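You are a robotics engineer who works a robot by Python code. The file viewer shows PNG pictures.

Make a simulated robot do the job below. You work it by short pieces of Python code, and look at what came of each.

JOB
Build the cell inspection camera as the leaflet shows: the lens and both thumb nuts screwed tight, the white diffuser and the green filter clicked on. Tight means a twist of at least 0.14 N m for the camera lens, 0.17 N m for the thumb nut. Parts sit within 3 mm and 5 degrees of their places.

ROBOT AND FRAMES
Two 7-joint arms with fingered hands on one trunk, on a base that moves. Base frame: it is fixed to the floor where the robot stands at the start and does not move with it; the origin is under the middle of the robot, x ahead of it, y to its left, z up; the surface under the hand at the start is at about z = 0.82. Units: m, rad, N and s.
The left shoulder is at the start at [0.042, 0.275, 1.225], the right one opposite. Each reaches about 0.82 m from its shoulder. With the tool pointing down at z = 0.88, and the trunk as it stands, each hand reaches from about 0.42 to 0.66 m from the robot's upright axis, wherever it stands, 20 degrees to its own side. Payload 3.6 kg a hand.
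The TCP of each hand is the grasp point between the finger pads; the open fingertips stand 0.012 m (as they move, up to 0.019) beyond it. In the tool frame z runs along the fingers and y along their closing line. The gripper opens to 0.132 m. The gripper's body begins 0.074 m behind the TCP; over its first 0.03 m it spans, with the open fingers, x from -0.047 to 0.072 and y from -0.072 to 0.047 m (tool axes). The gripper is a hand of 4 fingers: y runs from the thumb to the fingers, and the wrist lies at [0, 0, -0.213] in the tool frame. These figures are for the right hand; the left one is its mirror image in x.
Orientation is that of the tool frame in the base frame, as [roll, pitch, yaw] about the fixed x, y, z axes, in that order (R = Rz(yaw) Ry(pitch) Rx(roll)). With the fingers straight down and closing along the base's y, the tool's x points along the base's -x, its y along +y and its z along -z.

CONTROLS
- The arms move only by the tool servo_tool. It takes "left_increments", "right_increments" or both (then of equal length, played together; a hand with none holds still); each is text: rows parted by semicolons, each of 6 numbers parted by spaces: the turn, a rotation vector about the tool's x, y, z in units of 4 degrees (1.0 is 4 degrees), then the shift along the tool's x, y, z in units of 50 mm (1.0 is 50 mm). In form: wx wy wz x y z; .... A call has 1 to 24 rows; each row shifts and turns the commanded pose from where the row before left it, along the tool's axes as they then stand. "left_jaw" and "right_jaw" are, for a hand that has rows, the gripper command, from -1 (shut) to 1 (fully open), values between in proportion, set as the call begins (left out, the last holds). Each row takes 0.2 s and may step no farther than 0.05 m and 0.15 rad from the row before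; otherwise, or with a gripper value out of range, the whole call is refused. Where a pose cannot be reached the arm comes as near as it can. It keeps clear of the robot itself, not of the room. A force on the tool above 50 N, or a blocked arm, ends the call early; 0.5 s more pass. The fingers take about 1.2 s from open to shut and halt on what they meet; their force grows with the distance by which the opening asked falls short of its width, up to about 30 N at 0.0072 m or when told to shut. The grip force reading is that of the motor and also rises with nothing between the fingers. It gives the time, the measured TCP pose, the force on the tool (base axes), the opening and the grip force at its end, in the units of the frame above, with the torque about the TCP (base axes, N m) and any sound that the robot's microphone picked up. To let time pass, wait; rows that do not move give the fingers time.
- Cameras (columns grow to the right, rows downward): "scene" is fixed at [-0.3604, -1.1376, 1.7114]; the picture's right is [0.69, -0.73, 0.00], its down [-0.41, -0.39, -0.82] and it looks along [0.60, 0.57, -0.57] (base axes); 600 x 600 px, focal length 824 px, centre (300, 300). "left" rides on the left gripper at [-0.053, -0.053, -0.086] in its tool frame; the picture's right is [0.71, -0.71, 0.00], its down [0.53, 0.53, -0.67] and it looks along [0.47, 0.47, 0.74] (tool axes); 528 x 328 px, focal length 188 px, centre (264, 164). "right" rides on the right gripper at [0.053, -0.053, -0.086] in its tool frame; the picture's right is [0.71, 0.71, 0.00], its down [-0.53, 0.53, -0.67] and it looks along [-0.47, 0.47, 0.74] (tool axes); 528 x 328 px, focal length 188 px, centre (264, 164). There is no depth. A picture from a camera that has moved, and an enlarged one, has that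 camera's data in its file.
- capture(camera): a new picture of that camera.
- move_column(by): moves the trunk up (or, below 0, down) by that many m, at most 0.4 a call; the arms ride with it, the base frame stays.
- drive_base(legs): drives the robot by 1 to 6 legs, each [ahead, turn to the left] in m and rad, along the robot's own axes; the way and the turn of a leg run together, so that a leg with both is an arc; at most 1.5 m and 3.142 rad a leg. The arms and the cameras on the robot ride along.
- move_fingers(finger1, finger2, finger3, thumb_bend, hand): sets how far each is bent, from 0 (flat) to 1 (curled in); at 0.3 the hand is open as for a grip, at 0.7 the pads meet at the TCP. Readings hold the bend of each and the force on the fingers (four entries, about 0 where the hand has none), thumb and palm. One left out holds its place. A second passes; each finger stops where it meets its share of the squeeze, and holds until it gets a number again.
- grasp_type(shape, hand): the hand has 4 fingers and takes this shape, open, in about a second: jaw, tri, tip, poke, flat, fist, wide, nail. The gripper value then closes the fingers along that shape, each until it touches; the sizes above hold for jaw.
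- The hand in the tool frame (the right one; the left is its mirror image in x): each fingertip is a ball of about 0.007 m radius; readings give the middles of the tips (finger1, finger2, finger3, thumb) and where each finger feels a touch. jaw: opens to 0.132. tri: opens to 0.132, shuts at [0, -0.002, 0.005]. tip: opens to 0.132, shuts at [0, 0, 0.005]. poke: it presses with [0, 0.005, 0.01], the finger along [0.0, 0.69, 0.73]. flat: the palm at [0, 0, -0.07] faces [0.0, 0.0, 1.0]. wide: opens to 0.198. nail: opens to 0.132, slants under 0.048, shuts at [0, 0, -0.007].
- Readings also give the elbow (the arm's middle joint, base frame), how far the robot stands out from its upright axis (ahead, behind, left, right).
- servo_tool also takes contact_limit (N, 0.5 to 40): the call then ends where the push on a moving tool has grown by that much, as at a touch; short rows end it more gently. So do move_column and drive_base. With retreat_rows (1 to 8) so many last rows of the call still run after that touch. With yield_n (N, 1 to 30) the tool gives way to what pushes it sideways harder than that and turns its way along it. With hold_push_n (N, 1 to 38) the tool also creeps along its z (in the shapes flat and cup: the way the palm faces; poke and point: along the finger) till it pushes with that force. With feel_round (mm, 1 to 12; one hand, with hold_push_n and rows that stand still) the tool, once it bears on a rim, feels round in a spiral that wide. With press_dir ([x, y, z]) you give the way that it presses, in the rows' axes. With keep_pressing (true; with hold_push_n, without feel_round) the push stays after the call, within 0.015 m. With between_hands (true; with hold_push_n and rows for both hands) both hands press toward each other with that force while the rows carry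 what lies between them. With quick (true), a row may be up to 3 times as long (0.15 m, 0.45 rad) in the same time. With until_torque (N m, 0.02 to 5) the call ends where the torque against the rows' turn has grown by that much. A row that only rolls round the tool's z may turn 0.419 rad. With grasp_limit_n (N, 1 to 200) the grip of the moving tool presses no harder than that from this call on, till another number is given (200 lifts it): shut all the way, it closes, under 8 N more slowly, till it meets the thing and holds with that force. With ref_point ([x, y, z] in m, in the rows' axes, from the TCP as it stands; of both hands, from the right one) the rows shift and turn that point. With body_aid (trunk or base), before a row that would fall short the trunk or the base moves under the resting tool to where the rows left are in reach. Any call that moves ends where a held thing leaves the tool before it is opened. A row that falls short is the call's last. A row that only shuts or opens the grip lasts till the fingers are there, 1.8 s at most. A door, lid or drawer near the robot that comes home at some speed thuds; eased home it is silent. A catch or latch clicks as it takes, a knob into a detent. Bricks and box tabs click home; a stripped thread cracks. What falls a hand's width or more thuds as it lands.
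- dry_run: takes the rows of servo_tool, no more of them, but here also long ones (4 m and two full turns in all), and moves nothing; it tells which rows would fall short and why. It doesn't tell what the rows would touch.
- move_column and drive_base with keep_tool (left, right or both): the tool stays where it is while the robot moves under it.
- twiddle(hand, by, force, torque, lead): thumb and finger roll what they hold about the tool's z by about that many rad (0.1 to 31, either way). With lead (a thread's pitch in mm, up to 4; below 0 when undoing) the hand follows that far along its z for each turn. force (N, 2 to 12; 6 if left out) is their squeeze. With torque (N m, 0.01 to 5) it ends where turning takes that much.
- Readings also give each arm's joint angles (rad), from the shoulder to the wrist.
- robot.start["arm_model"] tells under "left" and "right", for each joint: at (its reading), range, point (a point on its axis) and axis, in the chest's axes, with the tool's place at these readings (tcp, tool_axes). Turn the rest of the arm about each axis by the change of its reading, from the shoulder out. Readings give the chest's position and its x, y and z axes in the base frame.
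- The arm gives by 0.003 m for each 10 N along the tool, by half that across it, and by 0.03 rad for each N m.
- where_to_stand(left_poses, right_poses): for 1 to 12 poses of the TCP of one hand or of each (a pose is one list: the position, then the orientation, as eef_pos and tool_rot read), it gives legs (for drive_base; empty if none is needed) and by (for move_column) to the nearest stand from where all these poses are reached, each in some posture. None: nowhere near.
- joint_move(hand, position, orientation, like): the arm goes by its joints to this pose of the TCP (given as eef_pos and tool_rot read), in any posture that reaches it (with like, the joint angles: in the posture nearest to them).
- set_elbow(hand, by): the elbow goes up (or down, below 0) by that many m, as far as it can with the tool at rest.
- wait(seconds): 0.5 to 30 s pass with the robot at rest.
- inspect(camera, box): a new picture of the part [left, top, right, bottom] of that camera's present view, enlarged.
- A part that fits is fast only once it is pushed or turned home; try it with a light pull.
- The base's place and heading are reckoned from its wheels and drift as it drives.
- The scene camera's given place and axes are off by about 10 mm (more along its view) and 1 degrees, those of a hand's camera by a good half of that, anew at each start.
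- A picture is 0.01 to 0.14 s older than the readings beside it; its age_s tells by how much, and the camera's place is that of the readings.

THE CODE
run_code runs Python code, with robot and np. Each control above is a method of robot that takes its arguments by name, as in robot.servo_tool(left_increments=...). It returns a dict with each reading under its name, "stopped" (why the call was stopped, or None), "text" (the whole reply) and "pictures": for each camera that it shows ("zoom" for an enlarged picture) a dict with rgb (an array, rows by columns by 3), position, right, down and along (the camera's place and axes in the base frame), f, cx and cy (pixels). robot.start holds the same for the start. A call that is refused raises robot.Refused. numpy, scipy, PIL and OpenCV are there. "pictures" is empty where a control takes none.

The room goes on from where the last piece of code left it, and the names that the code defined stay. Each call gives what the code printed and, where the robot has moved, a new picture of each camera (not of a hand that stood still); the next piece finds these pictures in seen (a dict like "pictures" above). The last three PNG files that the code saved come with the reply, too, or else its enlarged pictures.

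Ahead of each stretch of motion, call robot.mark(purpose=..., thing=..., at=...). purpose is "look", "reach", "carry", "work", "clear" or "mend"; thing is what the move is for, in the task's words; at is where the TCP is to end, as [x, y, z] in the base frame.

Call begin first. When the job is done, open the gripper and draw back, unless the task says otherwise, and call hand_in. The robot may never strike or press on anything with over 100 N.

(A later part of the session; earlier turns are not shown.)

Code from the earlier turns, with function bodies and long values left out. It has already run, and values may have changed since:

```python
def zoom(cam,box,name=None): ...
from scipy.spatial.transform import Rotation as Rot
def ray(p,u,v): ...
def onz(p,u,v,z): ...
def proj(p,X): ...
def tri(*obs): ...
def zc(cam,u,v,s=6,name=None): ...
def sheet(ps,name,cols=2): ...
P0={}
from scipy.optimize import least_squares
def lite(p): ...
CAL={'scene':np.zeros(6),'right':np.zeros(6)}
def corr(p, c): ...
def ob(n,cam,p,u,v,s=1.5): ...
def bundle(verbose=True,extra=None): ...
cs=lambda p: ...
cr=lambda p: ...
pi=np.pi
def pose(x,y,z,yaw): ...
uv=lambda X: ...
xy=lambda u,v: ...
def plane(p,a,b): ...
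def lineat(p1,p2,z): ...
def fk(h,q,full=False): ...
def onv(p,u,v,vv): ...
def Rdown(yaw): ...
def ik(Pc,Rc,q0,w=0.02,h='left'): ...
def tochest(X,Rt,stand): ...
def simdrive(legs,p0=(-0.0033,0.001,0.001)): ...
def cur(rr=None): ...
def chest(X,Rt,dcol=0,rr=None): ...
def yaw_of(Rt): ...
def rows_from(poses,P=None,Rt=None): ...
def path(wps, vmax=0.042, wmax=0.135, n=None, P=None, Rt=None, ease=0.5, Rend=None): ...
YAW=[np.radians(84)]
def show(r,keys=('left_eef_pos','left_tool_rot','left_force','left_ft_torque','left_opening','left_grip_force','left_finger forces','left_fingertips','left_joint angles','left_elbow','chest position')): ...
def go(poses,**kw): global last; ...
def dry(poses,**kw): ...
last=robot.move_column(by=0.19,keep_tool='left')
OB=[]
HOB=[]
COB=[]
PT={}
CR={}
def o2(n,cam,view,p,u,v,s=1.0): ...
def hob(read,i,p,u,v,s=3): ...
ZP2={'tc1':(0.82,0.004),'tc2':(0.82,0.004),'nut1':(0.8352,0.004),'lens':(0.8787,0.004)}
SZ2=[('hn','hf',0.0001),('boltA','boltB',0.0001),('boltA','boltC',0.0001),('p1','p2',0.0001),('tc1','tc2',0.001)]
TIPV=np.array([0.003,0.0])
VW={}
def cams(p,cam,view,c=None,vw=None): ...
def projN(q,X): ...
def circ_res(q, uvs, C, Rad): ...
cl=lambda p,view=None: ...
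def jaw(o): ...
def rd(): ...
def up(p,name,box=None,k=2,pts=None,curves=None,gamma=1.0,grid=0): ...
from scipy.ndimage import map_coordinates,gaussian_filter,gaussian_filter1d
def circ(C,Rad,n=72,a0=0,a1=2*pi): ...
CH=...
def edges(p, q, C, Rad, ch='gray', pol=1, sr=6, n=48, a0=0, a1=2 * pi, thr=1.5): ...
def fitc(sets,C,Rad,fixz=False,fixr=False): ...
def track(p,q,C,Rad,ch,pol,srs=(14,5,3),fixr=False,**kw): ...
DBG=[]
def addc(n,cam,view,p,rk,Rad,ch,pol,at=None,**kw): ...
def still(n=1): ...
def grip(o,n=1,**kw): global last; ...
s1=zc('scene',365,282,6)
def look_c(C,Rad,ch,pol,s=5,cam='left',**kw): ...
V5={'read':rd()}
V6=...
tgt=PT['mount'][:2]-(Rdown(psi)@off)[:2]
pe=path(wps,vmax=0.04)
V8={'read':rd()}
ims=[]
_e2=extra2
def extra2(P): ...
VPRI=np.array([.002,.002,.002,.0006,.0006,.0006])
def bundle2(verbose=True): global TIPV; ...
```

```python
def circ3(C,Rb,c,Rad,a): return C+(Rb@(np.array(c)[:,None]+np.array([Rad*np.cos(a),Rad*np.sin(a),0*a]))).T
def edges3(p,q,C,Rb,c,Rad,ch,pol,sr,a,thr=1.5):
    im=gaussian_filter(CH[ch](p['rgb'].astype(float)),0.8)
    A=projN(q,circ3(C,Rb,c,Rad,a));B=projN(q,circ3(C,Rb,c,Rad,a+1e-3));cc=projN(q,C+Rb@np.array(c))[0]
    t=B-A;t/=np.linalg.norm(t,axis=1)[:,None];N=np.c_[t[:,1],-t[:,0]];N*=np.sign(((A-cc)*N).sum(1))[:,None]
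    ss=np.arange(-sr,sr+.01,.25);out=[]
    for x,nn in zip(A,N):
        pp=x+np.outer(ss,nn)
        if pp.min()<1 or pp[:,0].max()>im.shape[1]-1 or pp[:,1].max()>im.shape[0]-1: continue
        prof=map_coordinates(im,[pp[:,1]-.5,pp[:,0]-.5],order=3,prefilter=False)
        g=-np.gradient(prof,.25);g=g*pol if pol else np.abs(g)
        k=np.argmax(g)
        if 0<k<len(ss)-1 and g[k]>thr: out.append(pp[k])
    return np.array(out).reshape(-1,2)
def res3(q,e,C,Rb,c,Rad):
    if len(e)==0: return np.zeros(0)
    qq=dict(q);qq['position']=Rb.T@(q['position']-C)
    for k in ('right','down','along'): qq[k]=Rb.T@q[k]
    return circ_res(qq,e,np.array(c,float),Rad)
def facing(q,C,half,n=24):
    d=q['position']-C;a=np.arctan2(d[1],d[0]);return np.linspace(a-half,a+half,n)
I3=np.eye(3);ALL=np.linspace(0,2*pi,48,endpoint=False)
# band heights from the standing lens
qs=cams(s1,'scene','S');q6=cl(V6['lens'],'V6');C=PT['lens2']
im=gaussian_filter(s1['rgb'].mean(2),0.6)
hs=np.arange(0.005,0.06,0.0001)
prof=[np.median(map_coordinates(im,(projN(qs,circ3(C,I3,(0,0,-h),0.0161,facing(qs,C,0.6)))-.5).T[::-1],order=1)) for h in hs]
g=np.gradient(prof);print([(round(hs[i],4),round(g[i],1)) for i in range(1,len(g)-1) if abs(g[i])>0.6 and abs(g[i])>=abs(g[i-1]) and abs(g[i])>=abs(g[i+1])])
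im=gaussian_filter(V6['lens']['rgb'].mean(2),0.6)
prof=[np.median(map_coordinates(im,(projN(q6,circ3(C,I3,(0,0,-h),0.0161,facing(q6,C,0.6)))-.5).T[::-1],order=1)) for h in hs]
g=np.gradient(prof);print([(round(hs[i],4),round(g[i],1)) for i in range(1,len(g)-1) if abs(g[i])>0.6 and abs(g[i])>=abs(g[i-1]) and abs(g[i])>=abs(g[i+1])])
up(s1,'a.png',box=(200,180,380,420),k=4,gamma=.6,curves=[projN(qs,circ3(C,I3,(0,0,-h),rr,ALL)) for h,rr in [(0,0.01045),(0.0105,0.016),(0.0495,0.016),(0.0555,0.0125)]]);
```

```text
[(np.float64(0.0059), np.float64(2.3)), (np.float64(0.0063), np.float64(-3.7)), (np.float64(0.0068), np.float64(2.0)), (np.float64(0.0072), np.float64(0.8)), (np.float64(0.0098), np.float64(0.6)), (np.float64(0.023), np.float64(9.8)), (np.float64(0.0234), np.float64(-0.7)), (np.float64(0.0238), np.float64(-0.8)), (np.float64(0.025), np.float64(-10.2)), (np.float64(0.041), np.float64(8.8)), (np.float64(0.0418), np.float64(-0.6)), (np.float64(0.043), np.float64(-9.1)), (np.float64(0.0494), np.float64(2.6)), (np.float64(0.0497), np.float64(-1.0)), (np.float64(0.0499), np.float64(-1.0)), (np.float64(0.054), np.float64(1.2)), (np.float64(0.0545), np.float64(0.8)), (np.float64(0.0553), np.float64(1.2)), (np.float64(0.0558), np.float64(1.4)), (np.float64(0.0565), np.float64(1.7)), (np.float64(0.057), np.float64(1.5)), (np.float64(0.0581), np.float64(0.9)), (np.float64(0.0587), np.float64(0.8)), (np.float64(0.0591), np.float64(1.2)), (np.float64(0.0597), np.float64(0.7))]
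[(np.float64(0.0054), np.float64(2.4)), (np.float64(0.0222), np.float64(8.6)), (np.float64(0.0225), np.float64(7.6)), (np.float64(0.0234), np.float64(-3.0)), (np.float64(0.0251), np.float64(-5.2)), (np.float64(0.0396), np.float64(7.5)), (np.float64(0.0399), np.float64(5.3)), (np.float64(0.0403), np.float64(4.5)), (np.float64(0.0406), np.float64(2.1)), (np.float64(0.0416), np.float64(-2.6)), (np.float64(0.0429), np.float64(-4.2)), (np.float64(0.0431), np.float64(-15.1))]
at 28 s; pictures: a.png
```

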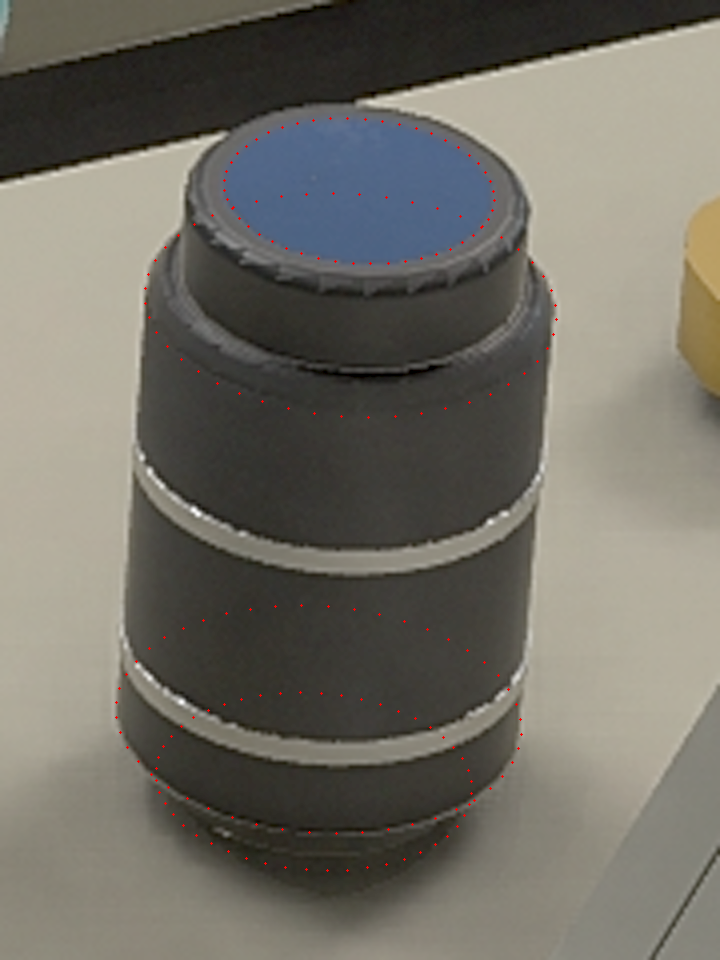

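```python
def fitbody(feats,C,Rb,srs=(10,5,3),yaw=False,prior=(0.01,0.2),verbose=True):
    # feats: (pic,q,centre,R,channel,pol,angles)
    C=np.array(C,float);C0=C.copy();Rb0=Rb.copy()
    for sr in srs:
        E=[edges3(p,q,C,Rb,c,Rad,ch,pol,sr,a) for p,q,c,Rad,ch,pol,a in feats]
        def f(x):
            Rn=Rot.from_rotvec(x[3:]).as_matrix()@Rb0
            return np.concatenate([res3(ft[1],e,x[:3],Rn,ft[2],ft[3]) for ft,e in zip(feats,E)]+[(x[:3]-C0)/prior[0],x[3:]/[prior[1],prior[1],prior[1] if yaw else 1e-4]])
        s=least_squares(f,np.r_[C,Rot.from_matrix(Rb@Rb0.T).as_rotvec()],x_scale=[1e-3]*3+[1e-2]*3,loss='cauchy',f_scale=0.8)
        C=s.x[:3];Rb=Rot.from_rotvec(s.x[3:]).as_matrix()@Rb0
    if verbose:
        sd=np.sqrt(np.diag(np.linalg.pinv(s.jac.T@s.jac)))
        print('C',C,'axis',Rb[:,2],'tilt deg',round(np.degrees(np.arccos(Rb[2,2])),2),'sd',(sd*1000).round(2),[(len(e),round(float(np.median(np.abs(res3(ft[1],e,C,Rb,ft[2],ft[3])))),2) if len(e) else None) for ft,e in zip(feats,E)])
    return C,Rb,E
def lensfeats(pl,ql,ps,qs,C):
    F=[]
    for p,q,h in [(x,y,1.0) for x,y in zip(pl,ql)]+[(ps,qs,1.1)]:
        F.append((p,q,(0,0,0),0.01045,'blue',1,ALL))
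        for hh in (0.0251,0.0431): F.append((p,q,(0,0,-hh),0.0161,'gray',1,facing(q,C,h)))
    return F
P,Rt=cur();C=P+Rt@np.array([-0.003,0,-0.0075])
pl=[V8['c'],V8['d']];ql=[cl(p,'V8') for p in pl];qs=cams(V8['s'],'scene','S')
F=lensfeats(pl,ql,V8['s'],qs,C)
C,Rb,E=fitbody(F,C,I3,srs=(14,8,4,3))
bot=C-Rb[:,2]*0.0555
print('top in tool',Rt.T@(C-P),'bottom',bot,'in tool',Rt.T@(bot-P),'mount',PT['mount'],'axis in tool',Rt.T@-Rb[:,2])
cv=lambda q:[projN(q,circ3(C,Rb,(0,0,-h),rr,ALL)) for h,rr in [(0,0.01045),(0.0251,0.0161),(0.0431,0.0161),(0.0495,0.016)]]+[projN(q,circ(PT['mount'],0.017))]
sheet([up(p,None,k=1.5,gamma=.7,curves=cv(q)) for p,q in zip(pl,ql)],'a.png',1);up(V8['s'],'b.png',box=(180,160,440,580),k=2.5,gamma=.7,curves=cv(qs));
```

```text
C [ 0.2817 -0.7572  0.9676] axis [-0.0111  0.0029  0.9999] tilt deg 0.66 sd [0.03 0.03 0.03 1.17 1.34 0.1 ] [(0, None), (15, 0.24), (24, 0.18), (48, 0.29), (1, 0.27), (0, None), (27, 0.26), (12, 0.01), (24, 0.25)]
top in tool [-0.0021  0.0002 -0.0092] bottom [ 0.2823 -0.7573  0.9121] in tool [-0.0021 -0.      0.0463] mount [ 0.2829 -0.7569  0.8919] axis in tool [ 0.0001 -0.0047  1.    ]
at 28 s; pictures: a.png, b.png
```

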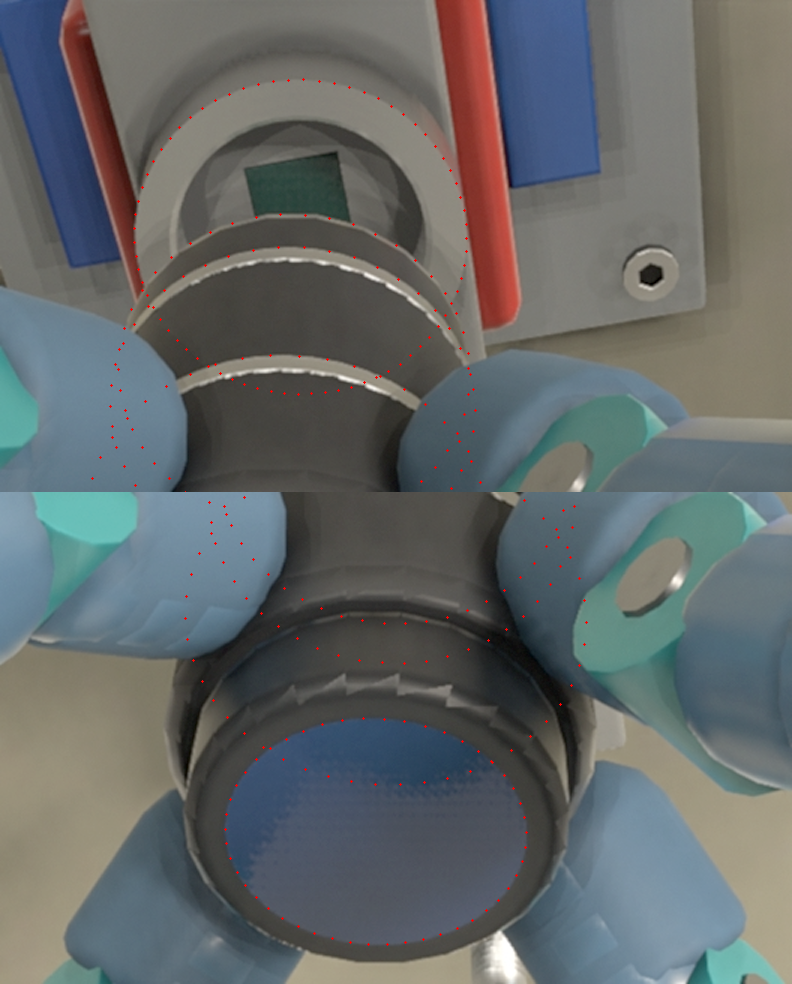

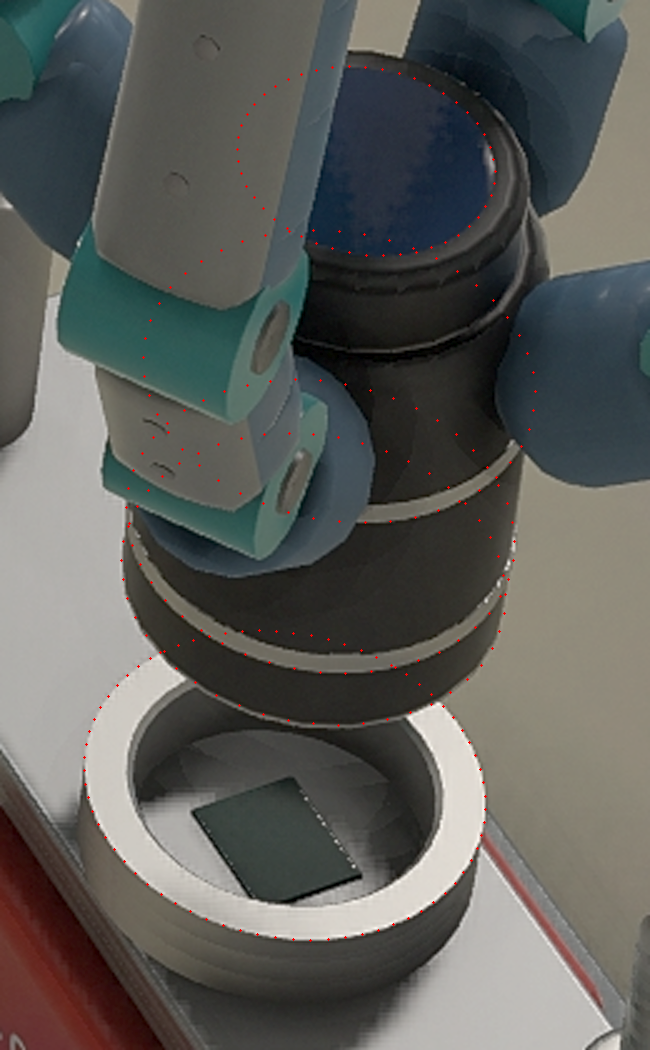

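```python
def moveobj(ptool,axtool,target,n,yawd=0.0,upright=True):
    # rows that take the tool-fixed point ptool to target, with the tool-fixed axis axtool pointing straight down
    P,Rt=cur();a=Rt@np.array(axtool);a/=np.linalg.norm(a)
    w=np.cross(a,[0,0,-1.0]) if upright else np.zeros(3)
    X0=P+Rt@np.array(ptool);out=[]
    for k in range(1,n+1):
        t=k/n;Rn=Rot.from_euler('z',yawd*t).as_matrix()@Rot.from_rotvec(w*t).as_matrix()@Rt
        X=X0+(np.array(target)-X0)*t;out.append((X-Rn@np.array(ptool),Rn))
    return out
LB=Rt.T@(bot-P);LA=Rt.T@-Rb[:,2]
M=PT['mount'].copy()
go(moveobj(LB,LA,M+[0,0,0.0025],4),contact_limit=3)
def lenslook(tag):
    V={'read':rd()};V['c']=zc('left',262,108,6);V['d']=zc('left',259,152,6);V['s']=zc('scene',407,480,6)
    P,Rt=cur();C=P+Rt@np.array([LB[0],LB[1],-0.009])
    pl=[V['c'],V['d']];ql=[cl(p,tag) for p in pl];qs=cams(V['s'],'scene','S')
    C,Rb,E=fitbody(lensfeats(pl,ql,V['s'],qs,C),C,I3,srs=(14,8,4,3))
    bot=C-Rb[:,2]*0.0555
    print('top in tool',Rt.T@(C-P),'bottom - mount',bot-PT['mount'],'axis in tool',Rt.T@-Rb[:,2])
    cv=lambda q:[projN(q,circ3(C,Rb,(0,0,-h),rr,ALL)) for h,rr in [(0,0.01045),(0.0431,0.0161)]]+[projN(q,circ(PT['mount'],0.017))]
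    sheet([up(p,None,k=1.5,gamma=.7,curves=cv(q)) for p,q in zip(pl,ql)],'a.png',1);up(V['s'],'b.png',box=(130,160,480,560),k=2.5,gamma=.7,curves=cv(qs))
    return V,C,Rb
V9,C,Rb=lenslook('V9')
```

```text
t 29.7 stopped None
  left_eef_pos [0.2827, -0.7601, 0.9422]
  left_tool_rot [3.137, 0.001, -1.362]
  left_force [-0.4, 1.2, -0.2]
  left_ft_torque [-0.01, 0.0, -0.02]
  left_opening 0.0259
  left_grip_force 15.7
  left_finger forces [15.4, 16.0, 12.0, 0.0, 15.1, 0.0]
  left_fingertips [[-0.0222, -0.0006, 0.0051], [0.0001, 0.0198, 0.0049], [0.017, -0.0002, 0.0047], [-0.0001, -0.018, 0.005]]
  left_joint angles [0.71, 0.407, -0.684, 1.196, -2.388, 1.546, 2.485]
  left_elbow [0.4574, -0.5297, 1.1863]
  chest position [0.1246, -0.2371, 1.3867]
 > left joints allow a turn about the tool's z of: [5.585, -0.698]
  err [-0.0008 -0.0012  0.0016] rows 4
C [ 0.2817 -0.7579  0.9517] axis [0.0047 0.0019 1.    ] tilt deg 0.29 sd [0.03 0.04 0.05 1.27 1.51 0.1 ] [(0, None), (15, 0.26), (24, 0.13), (48, 0.87), (0, None), (0, None), (27, 0.5), (12, 0.25), (24, 0.75)]
top in tool [-0.0024  0.0005 -0.0095] bottom - mount [-0.0014 -0.0011  0.0043] axis in tool [0.0019 0.0003 1.    ]
at 30 s; pictures: scene, left, a.png, b.png
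```

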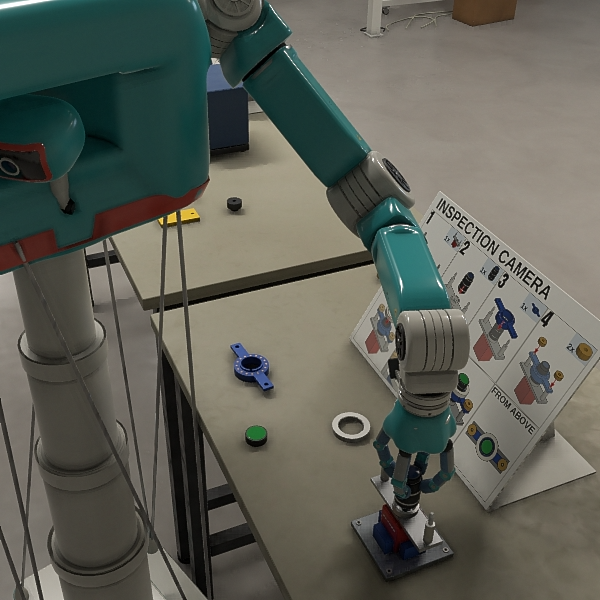

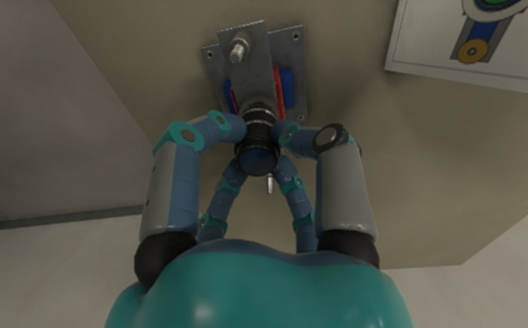

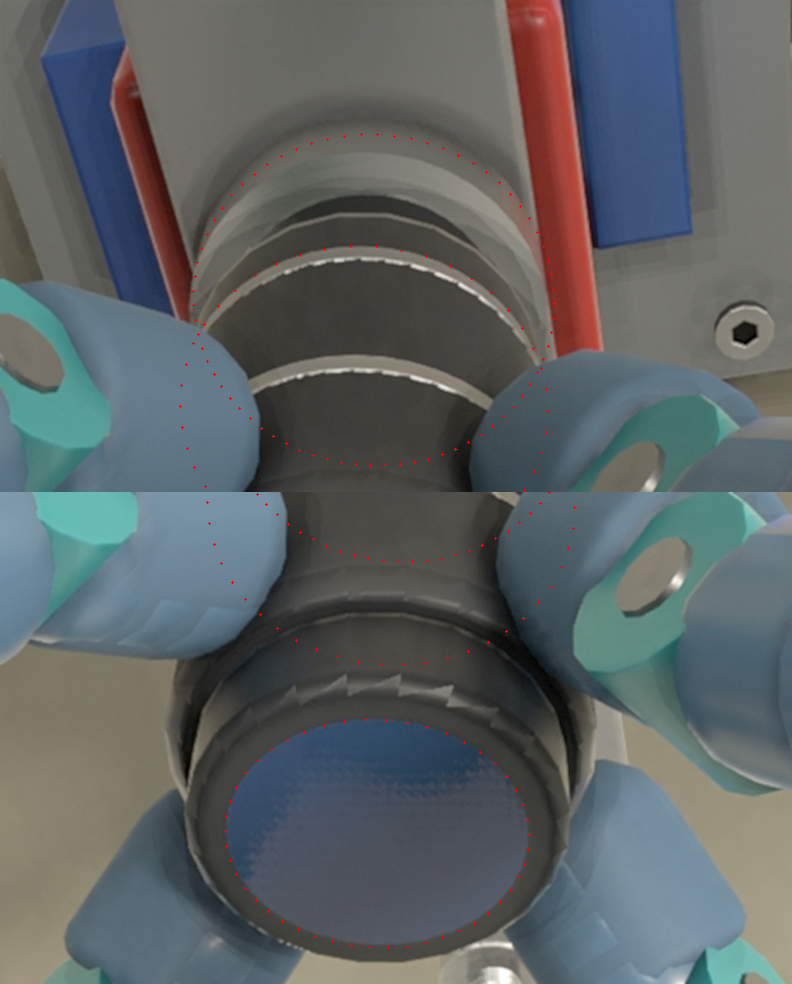

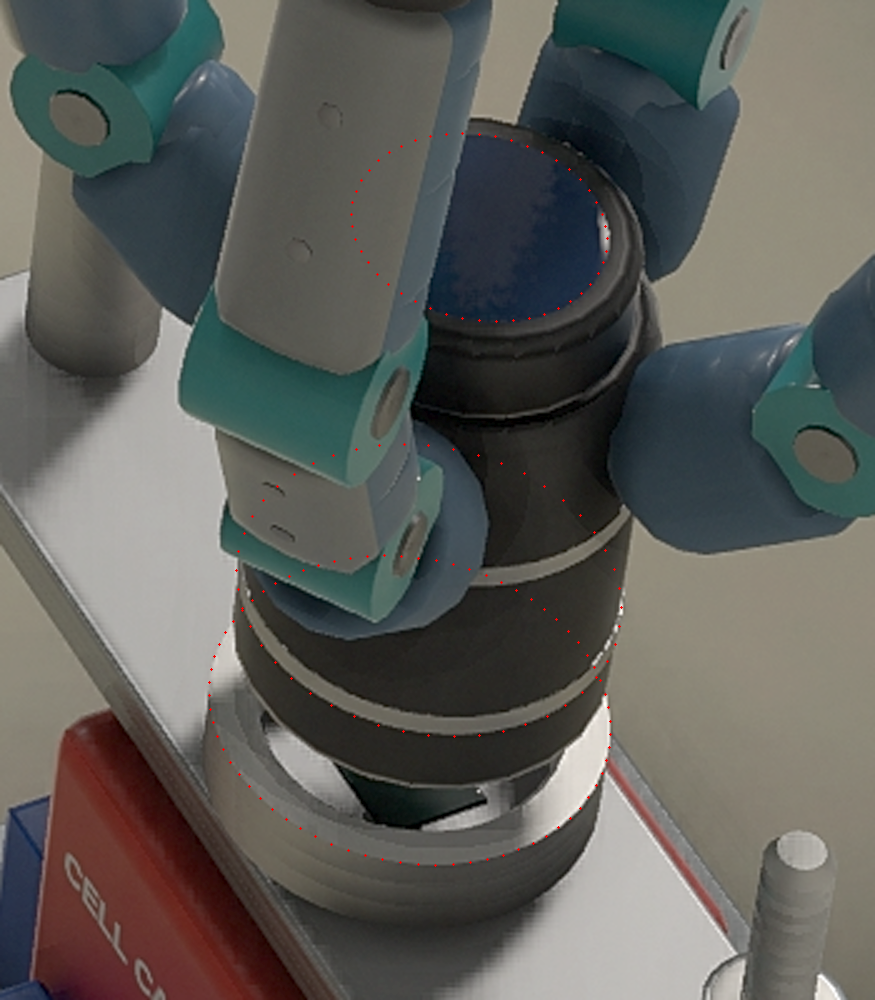

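```python
from scipy import ndimage as ndi
def darkspot(p,uv_,rad_=25):
    im=p['rgb'].mean(2);u,v=uv_
    l,t=int(max(u-rad_,0)),int(max(v-rad_,0));sub=gaussian_filter(im[t:int(v+rad_),l:int(u+rad_)],0.7)
    if sub.size<100: return None
    lo=sub.min();th=lo+0.45*(np.median(sub)-lo)
    lab,n=ndi.label(sub<th);k=lab[np.unravel_index(sub.argmin(),sub.shape)]
    m=lab==k
    if m[0].any() or m[-1].any() or m[:,0].any() or m[:,-1].any() or lo>0.55*np.median(sub): return None
    y,x=ndi.center_of_mass(m);return np.array([l+x+.5,t+y+.5])
def reloc(tag,V,names=('boltA','boltB','boltC','boltD'),extra=[],circs=[],show_=True):
    p0=robot.capture(camera='left')['pictures']['left'];obs=[];ims=[]
    for n in names:
        u,v=proj(cl(p0),PT[n])
        if not(5<u<523 and 5<v<323): continue
        p=zc('left',u,v,6);V[n]=p;pr=proj(cl(p),PT[n]);d=darkspot(p,pr,32)
        if d is not None and np.linalg.norm(d-pr)<25: obs.append((n,p,d))
        ims.append((p,[d] if d is not None else []))
    V['obs']=obs+extra;return solve_reloc(tag,V,circs),ims
def solve_reloc(tag,V,circs=[]):
    VW[tag]=np.zeros(6)
    for sr in ((16,6,3) if circs else (0,)):
        E=[edges3(p,cl(p,tag),C,I3,(0,0,0),Rad,ch,pol,sr,a) for p,C,Rad,ch,pol,a in circs]
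        def f(x):
            r=[(proj(corr(corr(p,CAL['left']),x),PT[n])-d)/0.6 for n,p,d in V['obs']]
            r+=[res3(corr(corr(c[0],CAL['left']),x),e,c[1],I3,(0,0,0),c[2])/1.5 for c,e in zip(circs,E)]
            return np.concatenate(r+[x/[.003,.003,.003,.001,.001,.001]])
        s=least_squares(f,VW[tag],x_scale=1e-3,loss='soft_l1');VW[tag]=s.x
    print(tag,'view corr',(s.x*1000).round(2),[o[0] for o in V['obs']],s.fun[:2*len(V['obs'])].round(1),[len(e) for e in E])
    return s.x
def truepose(tag,V):
    # tool pose that goes with the relocated camera
    p=V['obs'][0][1] if V.get('obs') else V['c'];a=cl(p);b=cl(p,tag)
    Ra=np.stack([a['right'],a['down'],a['along']],1);Rb_=np.stack([b['right'],b['down'],b['along']],1)
    P,Rt=cur(V['read']);D=Rb_@Ra.T
    return b['position']+D@(P-a['position']),D@Rt
u,v=proj(cl(robot.capture(camera='left')['pictures']['left']),PT['p1']);V9['p1']=zc('left',u,v,6)
x,ims=reloc('V9',V9,names=('boltB','boltC','boltD'))
circs=[(V9['c'],PT['mount'],0.01697,'gray',1,facing(cl(V9['c']),PT['mount'],0.9)),(V9['p1'],PT['p1'],0.0019,'gray',0,ALL)]
solve_reloc('V9',V9,circs)
print(truepose('V9',V9)[0],cur()[0],truepose('V8',{'c':V8['c'],'read':V8['read']})[0])
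sheet([up(p,None,k=1,pts=d) for p,d in ims]+[up(V9['p1'],None,k=1,curves=[projN(cl(V9['p1'],'V9'),circ(PT['p1'],0.0019))]),up(V9['c'],None,k=1,curves=[projN(cl(V9['c'],'V9'),circ(PT['mount'],0.017))])],'a.png')
pl=[V9['c'],V9['d']];ql=[cl(p,'V9') for p in pl];qs=cams(V9['s'],'scene','S')
C,Rb,E=fitbody(lensfeats(pl,ql,V9['s'],qs,C),C,I3,srs=(14,8,4,3));print('bottom-mount',C-Rb[:,2]*0.0555-PT['mount'])
```

```text
V9 view corr [ 2.6  -0.2   0.93  0.47 -0.83 -0.5 ] ['boltB', 'boltC', 'boltD'] [-0.1  0.1 -0.3 -0.1  0.3 -0.1] []
V9 view corr [15.23  3.8   0.71  0.01 -0.02  3.07] ['boltB', 'boltC', 'boltD'] [-9.8  0.6  0.4 11.3  1.7  0.2] [19, 20]
[ 0.2828 -0.7608  0.9387] [ 0.2827 -0.7601  0.9422] [ 0.2822 -0.7591  0.9582]
C [ 0.2827 -0.7574  0.9507] axis [0.0024 0.0016 1.    ] tilt deg 0.17 sd [0.06 0.06 0.05 2.25 2.01 0.1 ] [(0, None), (14, 0.66), (24, 0.26), (24, 1.4), (0, None), (0, None), (28, 0.29), (12, 0.03), (24, 0.32)]
bottom-mount [-0.0004 -0.0006  0.0033]
at 30 s; pictures: a.png
```

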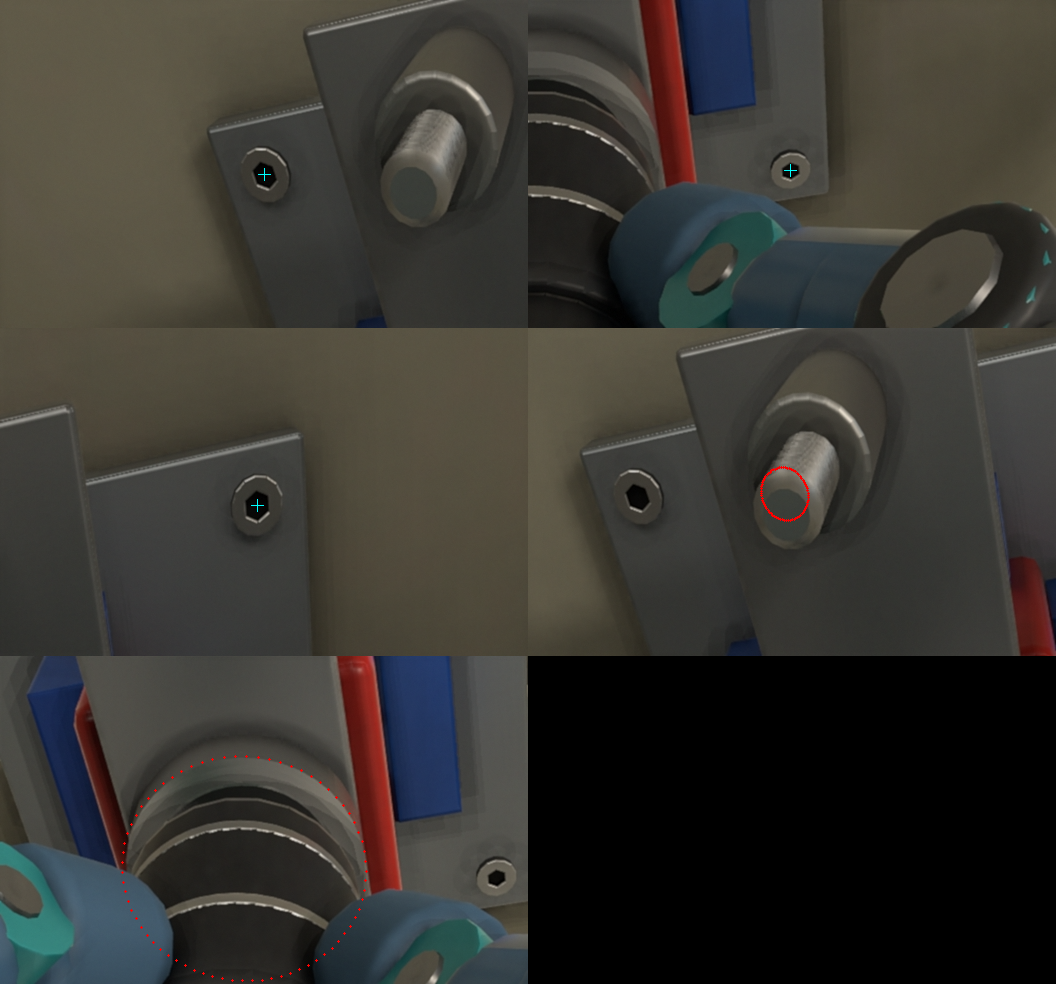

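```python
V9['obs'].append(('p1',V9['p1'],np.array([255,187.5])))
solve_reloc('V9',V9)
print(truepose('V9',V9)[0],cur()[0])
pl=[V9['c'],V9['d']];ql=[cl(p,'V9') for p in pl];qs=cams(V9['s'],'scene','S')
C,Rb,E=fitbody(lensfeats(pl,ql,V9['s'],qs,C),C,I3,srs=(14,8,4,3));print('bottom-mount',C-Rb[:,2]*0.0555-PT['mount'])
Pt,Rtt=truepose('V9',V9);print('in tool',Rtt.T@(C-Pt),Rtt.T@-Rb[:,2], Rot.from_matrix(Rtt).as_euler('xyz'))
Pt,Rtt=truepose('V8',{'c':V8['c'],'read':V8['read']});print(Pt,Rot.from_matrix(Rtt).as_euler('xyz'))
```

```text
V9 view corr [-0.47 -4.05 -1.41  1.48 -1.48 -0.72] ['boltB', 'boltC', 'boltD', 'p1'] [-0.3  0.2 -0.1  0.   0.   0.   0.2 -0.1] []
[ 0.2844 -0.7593  0.9418] [ 0.2827 -0.7601  0.9422]
C [ 0.2831 -0.7576  0.9504] axis [ 0.0061 -0.0047  1.    ] tilt deg 0.44 sd [0.03 0.03 0.04 1.27 1.38 0.1 ] [(0, None), (14, 0.04), (24, 0.23), (48, 0.22), (0, None), (0, None), (26, 0.74), (12, 0.49), (24, 0.49)]
bottom-mount [-0.0001 -0.0004  0.0031]
in tool [-0.002   0.001  -0.0086] [-0.0024 -0.0028  1.    ] [ 3.1339  0.0035 -1.3637]
[ 0.2822 -0.7591  0.9582] [-3.1363 -0.0049 -1.3623]
at 30 s; pictures: none, as the robot has not moved
```

```python
def rel(d,n=1,rotv=(0,0,0),about=(0,0,0)):
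    # poses for a shift d (base axes) and a turn rotv (base axes) about a tool-fixed point
    P,Rt=cur();X0=P+Rt@np.array(about);out=[]
    for k in range(1,n+1):
        Rn=Rot.from_rotvec(np.array(rotv)*k/n).as_matrix()@Rt;out.append((X0+np.array(d)*k/n-Rn@np.array(about),Rn))
    return out
robot.mark(purpose="work",thing="camera lens",at=[0.284,-0.759,0.933])
p1_=rel([0.0001,0.0004,-0.0015],1);P1_,R1_=p1_[-1]
poses=p1_+[(P1_+[0,0,-0.0013*k],R1_) for k in range(1,7)]
go(poses,contact_limit=3)
print(last.get('left_mean force'))
def lenslook2(tag,pts=()):
    V={'read':rd()};V['c']=zc('left',262,108,6);V['d']=zc('left',259,152,6);V['s']=zc('scene',407,480,6)
    qs=cams(V['s'],'scene','S');P,Rt=cur()
    # scene only: lens taken as upright on the mount's axis, height free
    best=[]
    im=gaussian_filter(V['s']['rgb'].mean(2),0.6);zs_=np.arange(0.895,0.915,0.00005)
    prof=[np.median(map_coordinates(im,(projN(qs,circ3(np.r_[PT['mount'][:2],z],I3,(0,0,0),0.0161,facing(qs,PT['mount'],0.9)))-.5).T[::-1],order=1)) for z in zs_]
    g=np.gradient(prof);k=np.argmax(g*(zs_>0.897));zb=zs_[k]
    print('band edge z',round(zb,5),'barrel gap mm',round((zb+0.0431-0.0495-PT['mount'][2])*1000,2))
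    up(V['s'],'b.png',box=(130,160,480,560),k=2.5,gamma=.7,curves=[projN(qs,circ(np.r_[PT['mount'][:2],zb],0.0161))])
    return V
V10=lenslook2('V10')
```

```text
t 31.4 stopped stopped in row 6 (left hand): the force on the tool changed by as much as was asked; the commanded pose now lies on the row's line, as far along as the tool got
  left_eef_pos [0.2826, -0.76, 0.9364]
  left_tool_rot [3.137, -0.001, -1.362]
  left_force [2.4, -0.4, 1.6]
  left_ft_torque [0.02, -0.04, -0.03]
  left_opening 0.026
  left_grip_force 16.4
  left_finger forces [15.9, 16.0, 12.3, 0.0, 16.5, 0.0]
  left_fingertips [[-0.0222, -0.0006, 0.0051], [0.0001, 0.0198, 0.0049], [0.017, -0.0002, 0.0047], [-0.0001, -0.018, 0.005]]
  left_joint angles [0.71, 0.398, -0.689, 1.176, -2.393, 1.529, 2.482]
  left_elbow [0.4544, -0.5277, 1.1812]
  chest position [0.1248, -0.2368, 1.3868]
 > left joints allow a turn about the tool's z of: [5.585, -0.698]
 > stopped in row 6 (left hand): the force on the tool changed by as much as was asked; the commanded pose now lies on the row's line, as far along as the tool got
  err [-0.0002 -0.0003  0.0035] rows 7
None
band edge z 0.90075 barrel gap mm 2.49
at 31 s; pictures: scene, left, b.png
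```

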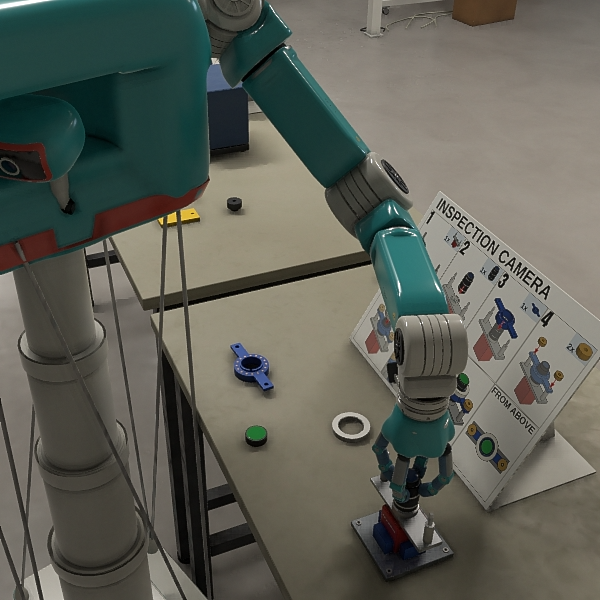

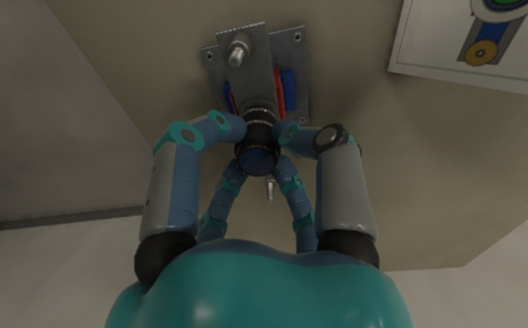

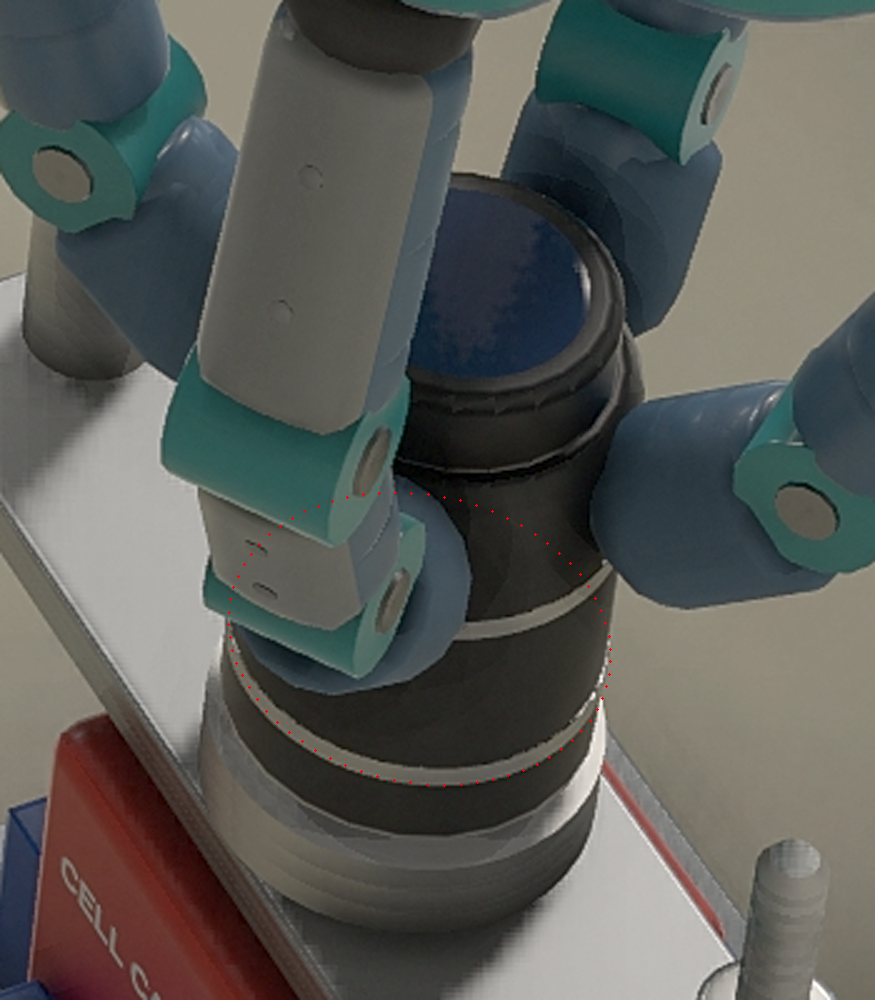

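```python
def roll(total,step,ref=(0,0,0),**kw):
    global last
    n=int(np.ceil(abs(total)/step-1e-9));w=total/n/np.radians(4)
    y0=yaw_of(cur()[1]);q7=last['left_joint angles'][6]
    last=robot.servo_tool(left_increments='; '.join(['0 0 %.5f 0 0 0'%w]*n),ref_point=[float(x) for x in ref],**kw)
    dq=last['left_joint angles'][6]-q7;dy=yaw_of(cur()[1])-y0;dy+=2*pi*np.round((dq-dy)/(2*pi));YAW[0]+=dy
    show(last);print('  turned',round(-dy,3),'touch',last.get('left_touch'))
    return last
roll(5.3,0.25,ref=(-0.0021,0.0003,0),hold_push_n=3,until_torque=0.12,grasp_limit_n=6,left_jaw=-1)
V11=lenslook2('V11')
```

```text
t 36.3 stopped None
  left_eef_pos [0.2856, -0.7578, 0.9357]
  left_tool_rot [-3.137, 0.01, -0.381]
  left_force [1.1, 0.2, 0.5]
  left_ft_torque [0.02, -0.02, 0.0]
  left_opening 0.0268
  left_grip_force 5.9
  left_finger forces [5.8, 7.7, 4.6, 0.1, 6.8, 0.0]
  left_fingertips [[-0.0229, 0.0, 0.0042], [0.0001, 0.0198, 0.0049], [0.0179, -0.0008, 0.0048], [0.0003, -0.0194, 0.0046]]
  left_joint angles [1.054, 0.609, -1.426, 1.192, -1.81, 1.147, -2.59]
  left_elbow [0.4779, -0.5814, 1.2773]
  chest position [0.1249, -0.237, 1.3867]
 > left joints allow a turn about the tool's z of: [0.349, -6.109]
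  turned 5.302 touch [[-0.0197, -0.0007, 0.0054], [-0.0014, 0.0159, 0.005], [0.0128, 0.0006, 0.0049], [-0.001, -0.0155, 0.0052]]
band edge z 0.9004 barrel gap mm 2.14
at 36 s; pictures: scene, left, b.png
```

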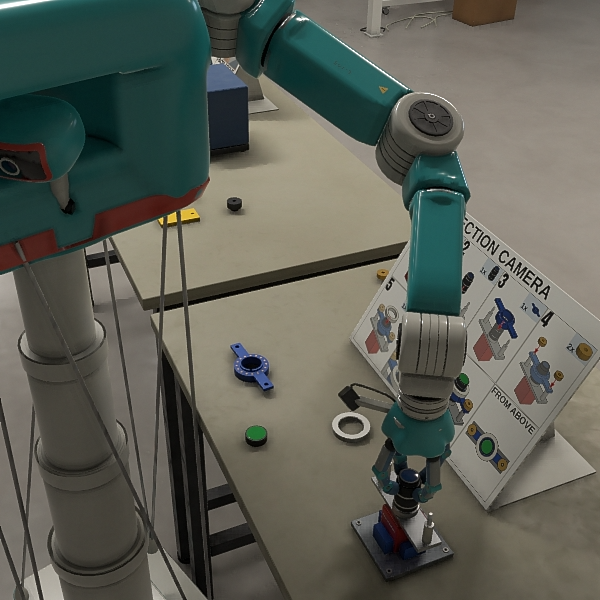

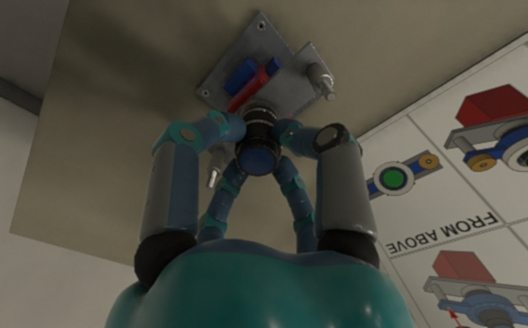

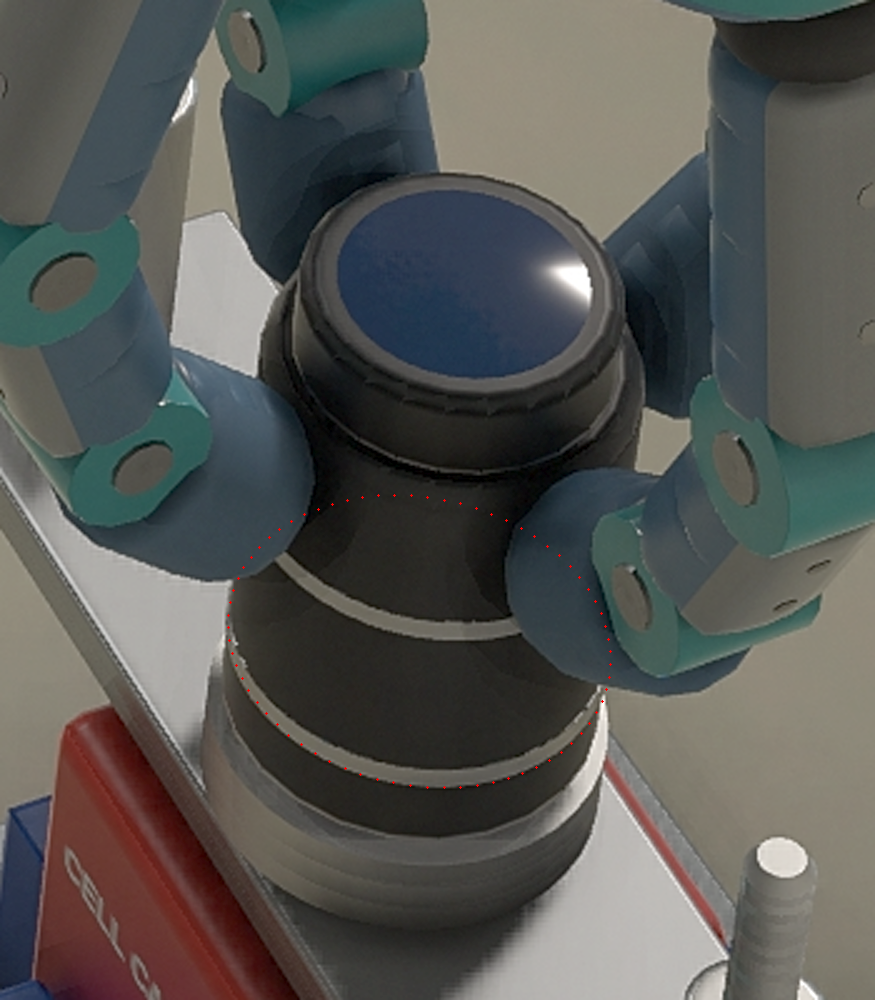

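```python
def rewind(total,shift=(0,0,0),opening=0.042):
    global last
    n=int(np.ceil(abs(total)/0.41));w=-total/n/np.radians(4)
    y0=yaw_of(cur()[1]);q7=last['left_joint angles'][6]
    rows=['0 0 0 0 0 0']+(['0 0 0 %.5f %.5f %.5f'%tuple(np.array(shift)/0.05)] if np.any(shift) else [])+['0 0 %.5f 0 0 0'%w]*n
    last=robot.servo_tool(left_increments='; '.join(rows),left_jaw=jaw(opening))
    dq=last['left_joint angles'][6]-q7;dy=yaw_of(cur()[1])-y0;dy+=2*pi*np.round((dq-dy)/(2*pi));YAW[0]+=dy
    show(last)
rewind(5.6,shift=(-0.0022,0.0003,0))
V12=lenslook2('V12')
grip(None,grasp_limit_n=8);print(last['left_touch'])
```

```text
t 40.8 stopped None
  left_eef_pos [0.281, -0.7578, 0.937]
  left_tool_rot [3.139, 0.008, -1.056]
  left_force [0.5, 0.5, -0.6]
  left_ft_torque [0.0, 0.01, 0.01]
  left_opening 0.0406
  left_grip_force 0.0
  left_finger forces [0.0, 0.1, 0.0, 0.0, 0.0, 0.0]
  left_fingertips [[-0.0275, 0.0, 0.0056], [0.0001, 0.0275, 0.0051], [0.0277, 0.0002, 0.005], [0.0005, -0.0285, 0.0057]]
  left_joint angles [0.731, 0.424, -0.749, 1.178, -2.337, 1.506, 2.819]
  left_elbow [0.4565, -0.5329, 1.1905]
  chest position [0.1247, -0.2369, 1.3865]
 > left joints allow a turn about the tool's z of: [5.934, -0.349]
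band edge z 0.90465 barrel gap mm 6.39
t 42.0 stopped None
  left_eef_pos [0.2813, -0.7577, 0.9369]
  left_tool_rot [3.142, 0.006, -1.061]
  left_force [0.0, -0.3, 0.7]
  left_ft_torque [0.01, -0.03, -0.04]
  left_opening 0.0286
  left_grip_force 7.3
  left_finger forces [6.5, 6.9, 6.8, 0.0, 7.1, 0.0]
  left_fingertips [[-0.0209, -0.0005, 0.0047], [-0.0003, 0.0202, 0.0048], [0.0206, 0.0001, 0.0058], [-0.0001, -0.0207, 0.0048]]
  left_joint angles [0.731, 0.426, -0.75, 1.178, -2.337, 1.506, 2.815]
  left_elbow [0.4565, -0.5329, 1.1905]
  chest position [0.1246, -0.2371, 1.3865]
 > left joints allow a turn about the tool's z of: [5.934, -0.349]
[[-0.0172, 0.0, 0.0053], [-0.0002, 0.0153, 0.0055], [0.015, -0.0015, 0.0053], [-0.0012, -0.0172, 0.005]]
at 42 s; pictures: scene, left, b.png
```

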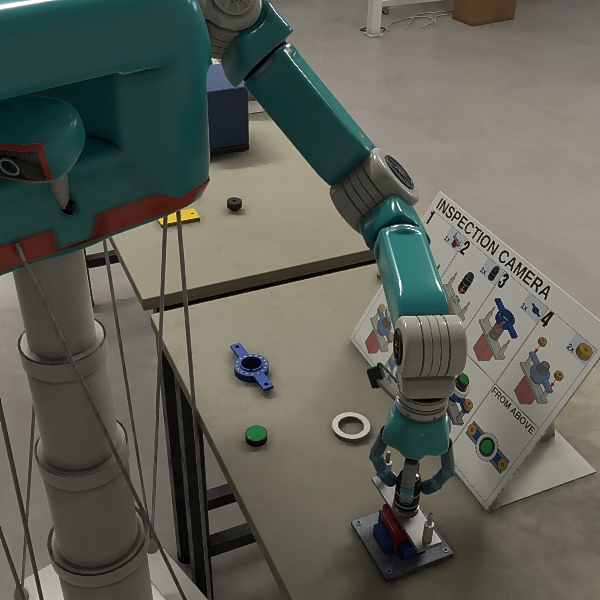

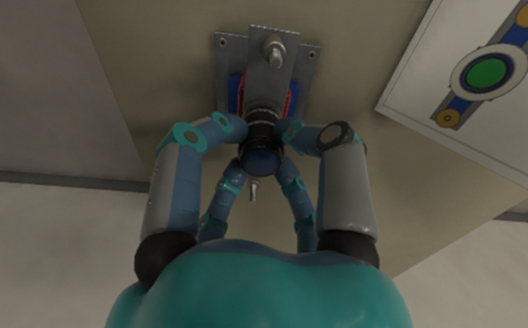

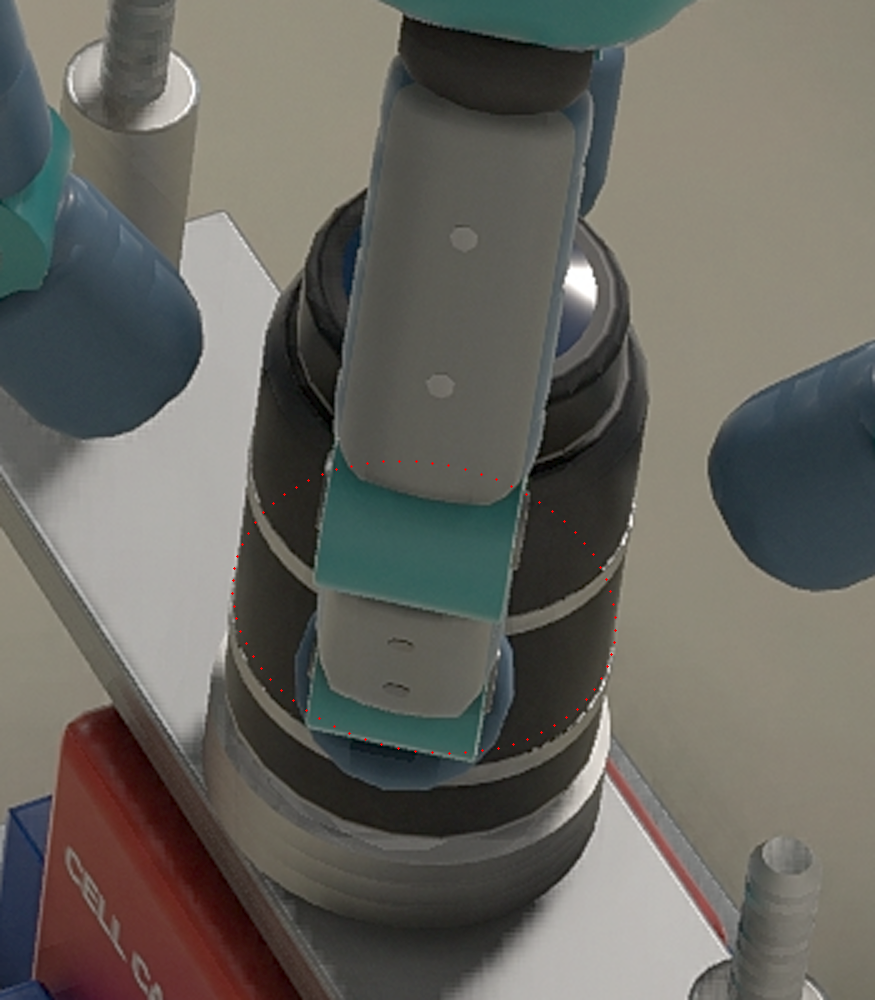

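```python
roll(5.6,0.25,ref=(-0.0005,-0.0005,0),hold_push_n=3,until_torque=0.12)
V13=lenslook2('V13')
```

```text
t 47.1 stopped None
  left_eef_pos [0.2837, -0.7569, 0.9342]
  left_tool_rot [-3.141, 0.007, -0.381]
  left_force [0.4, 0.1, 2.3]
  left_ft_torque [-0.02, -0.03, 0.02]
  left_opening 0.0296
  left_grip_force 8.3
  left_finger forces [6.6, 7.5, 7.2, 0.0, 8.0, 0.1]
  left_fingertips [[-0.0209, -0.0005, 0.0047], [-0.0003, 0.0202, 0.0048], [0.0198, -0.0003, 0.0051], [0.0, -0.0202, 0.0034]]
  left_joint angles [1.073, 0.607, -1.468, 1.19, -1.787, 1.117, -2.578]
  left_elbow [0.4749, -0.5843, 1.2803]
  chest position [0.1247, -0.2368, 1.3865]
 > left joints allow a turn about the tool's z of: [0.349, -6.109]
  turned 5.603 touch [[-0.0162, -0.0006, 0.0039], [-0.0004, 0.0148, 0.005], [0.0153, -0.0003, 0.0045], [0.0, -0.0158, 0.0044]]
band edge z 0.89995 barrel gap mm 1.69
at 47 s; pictures: scene, left, b.png
```

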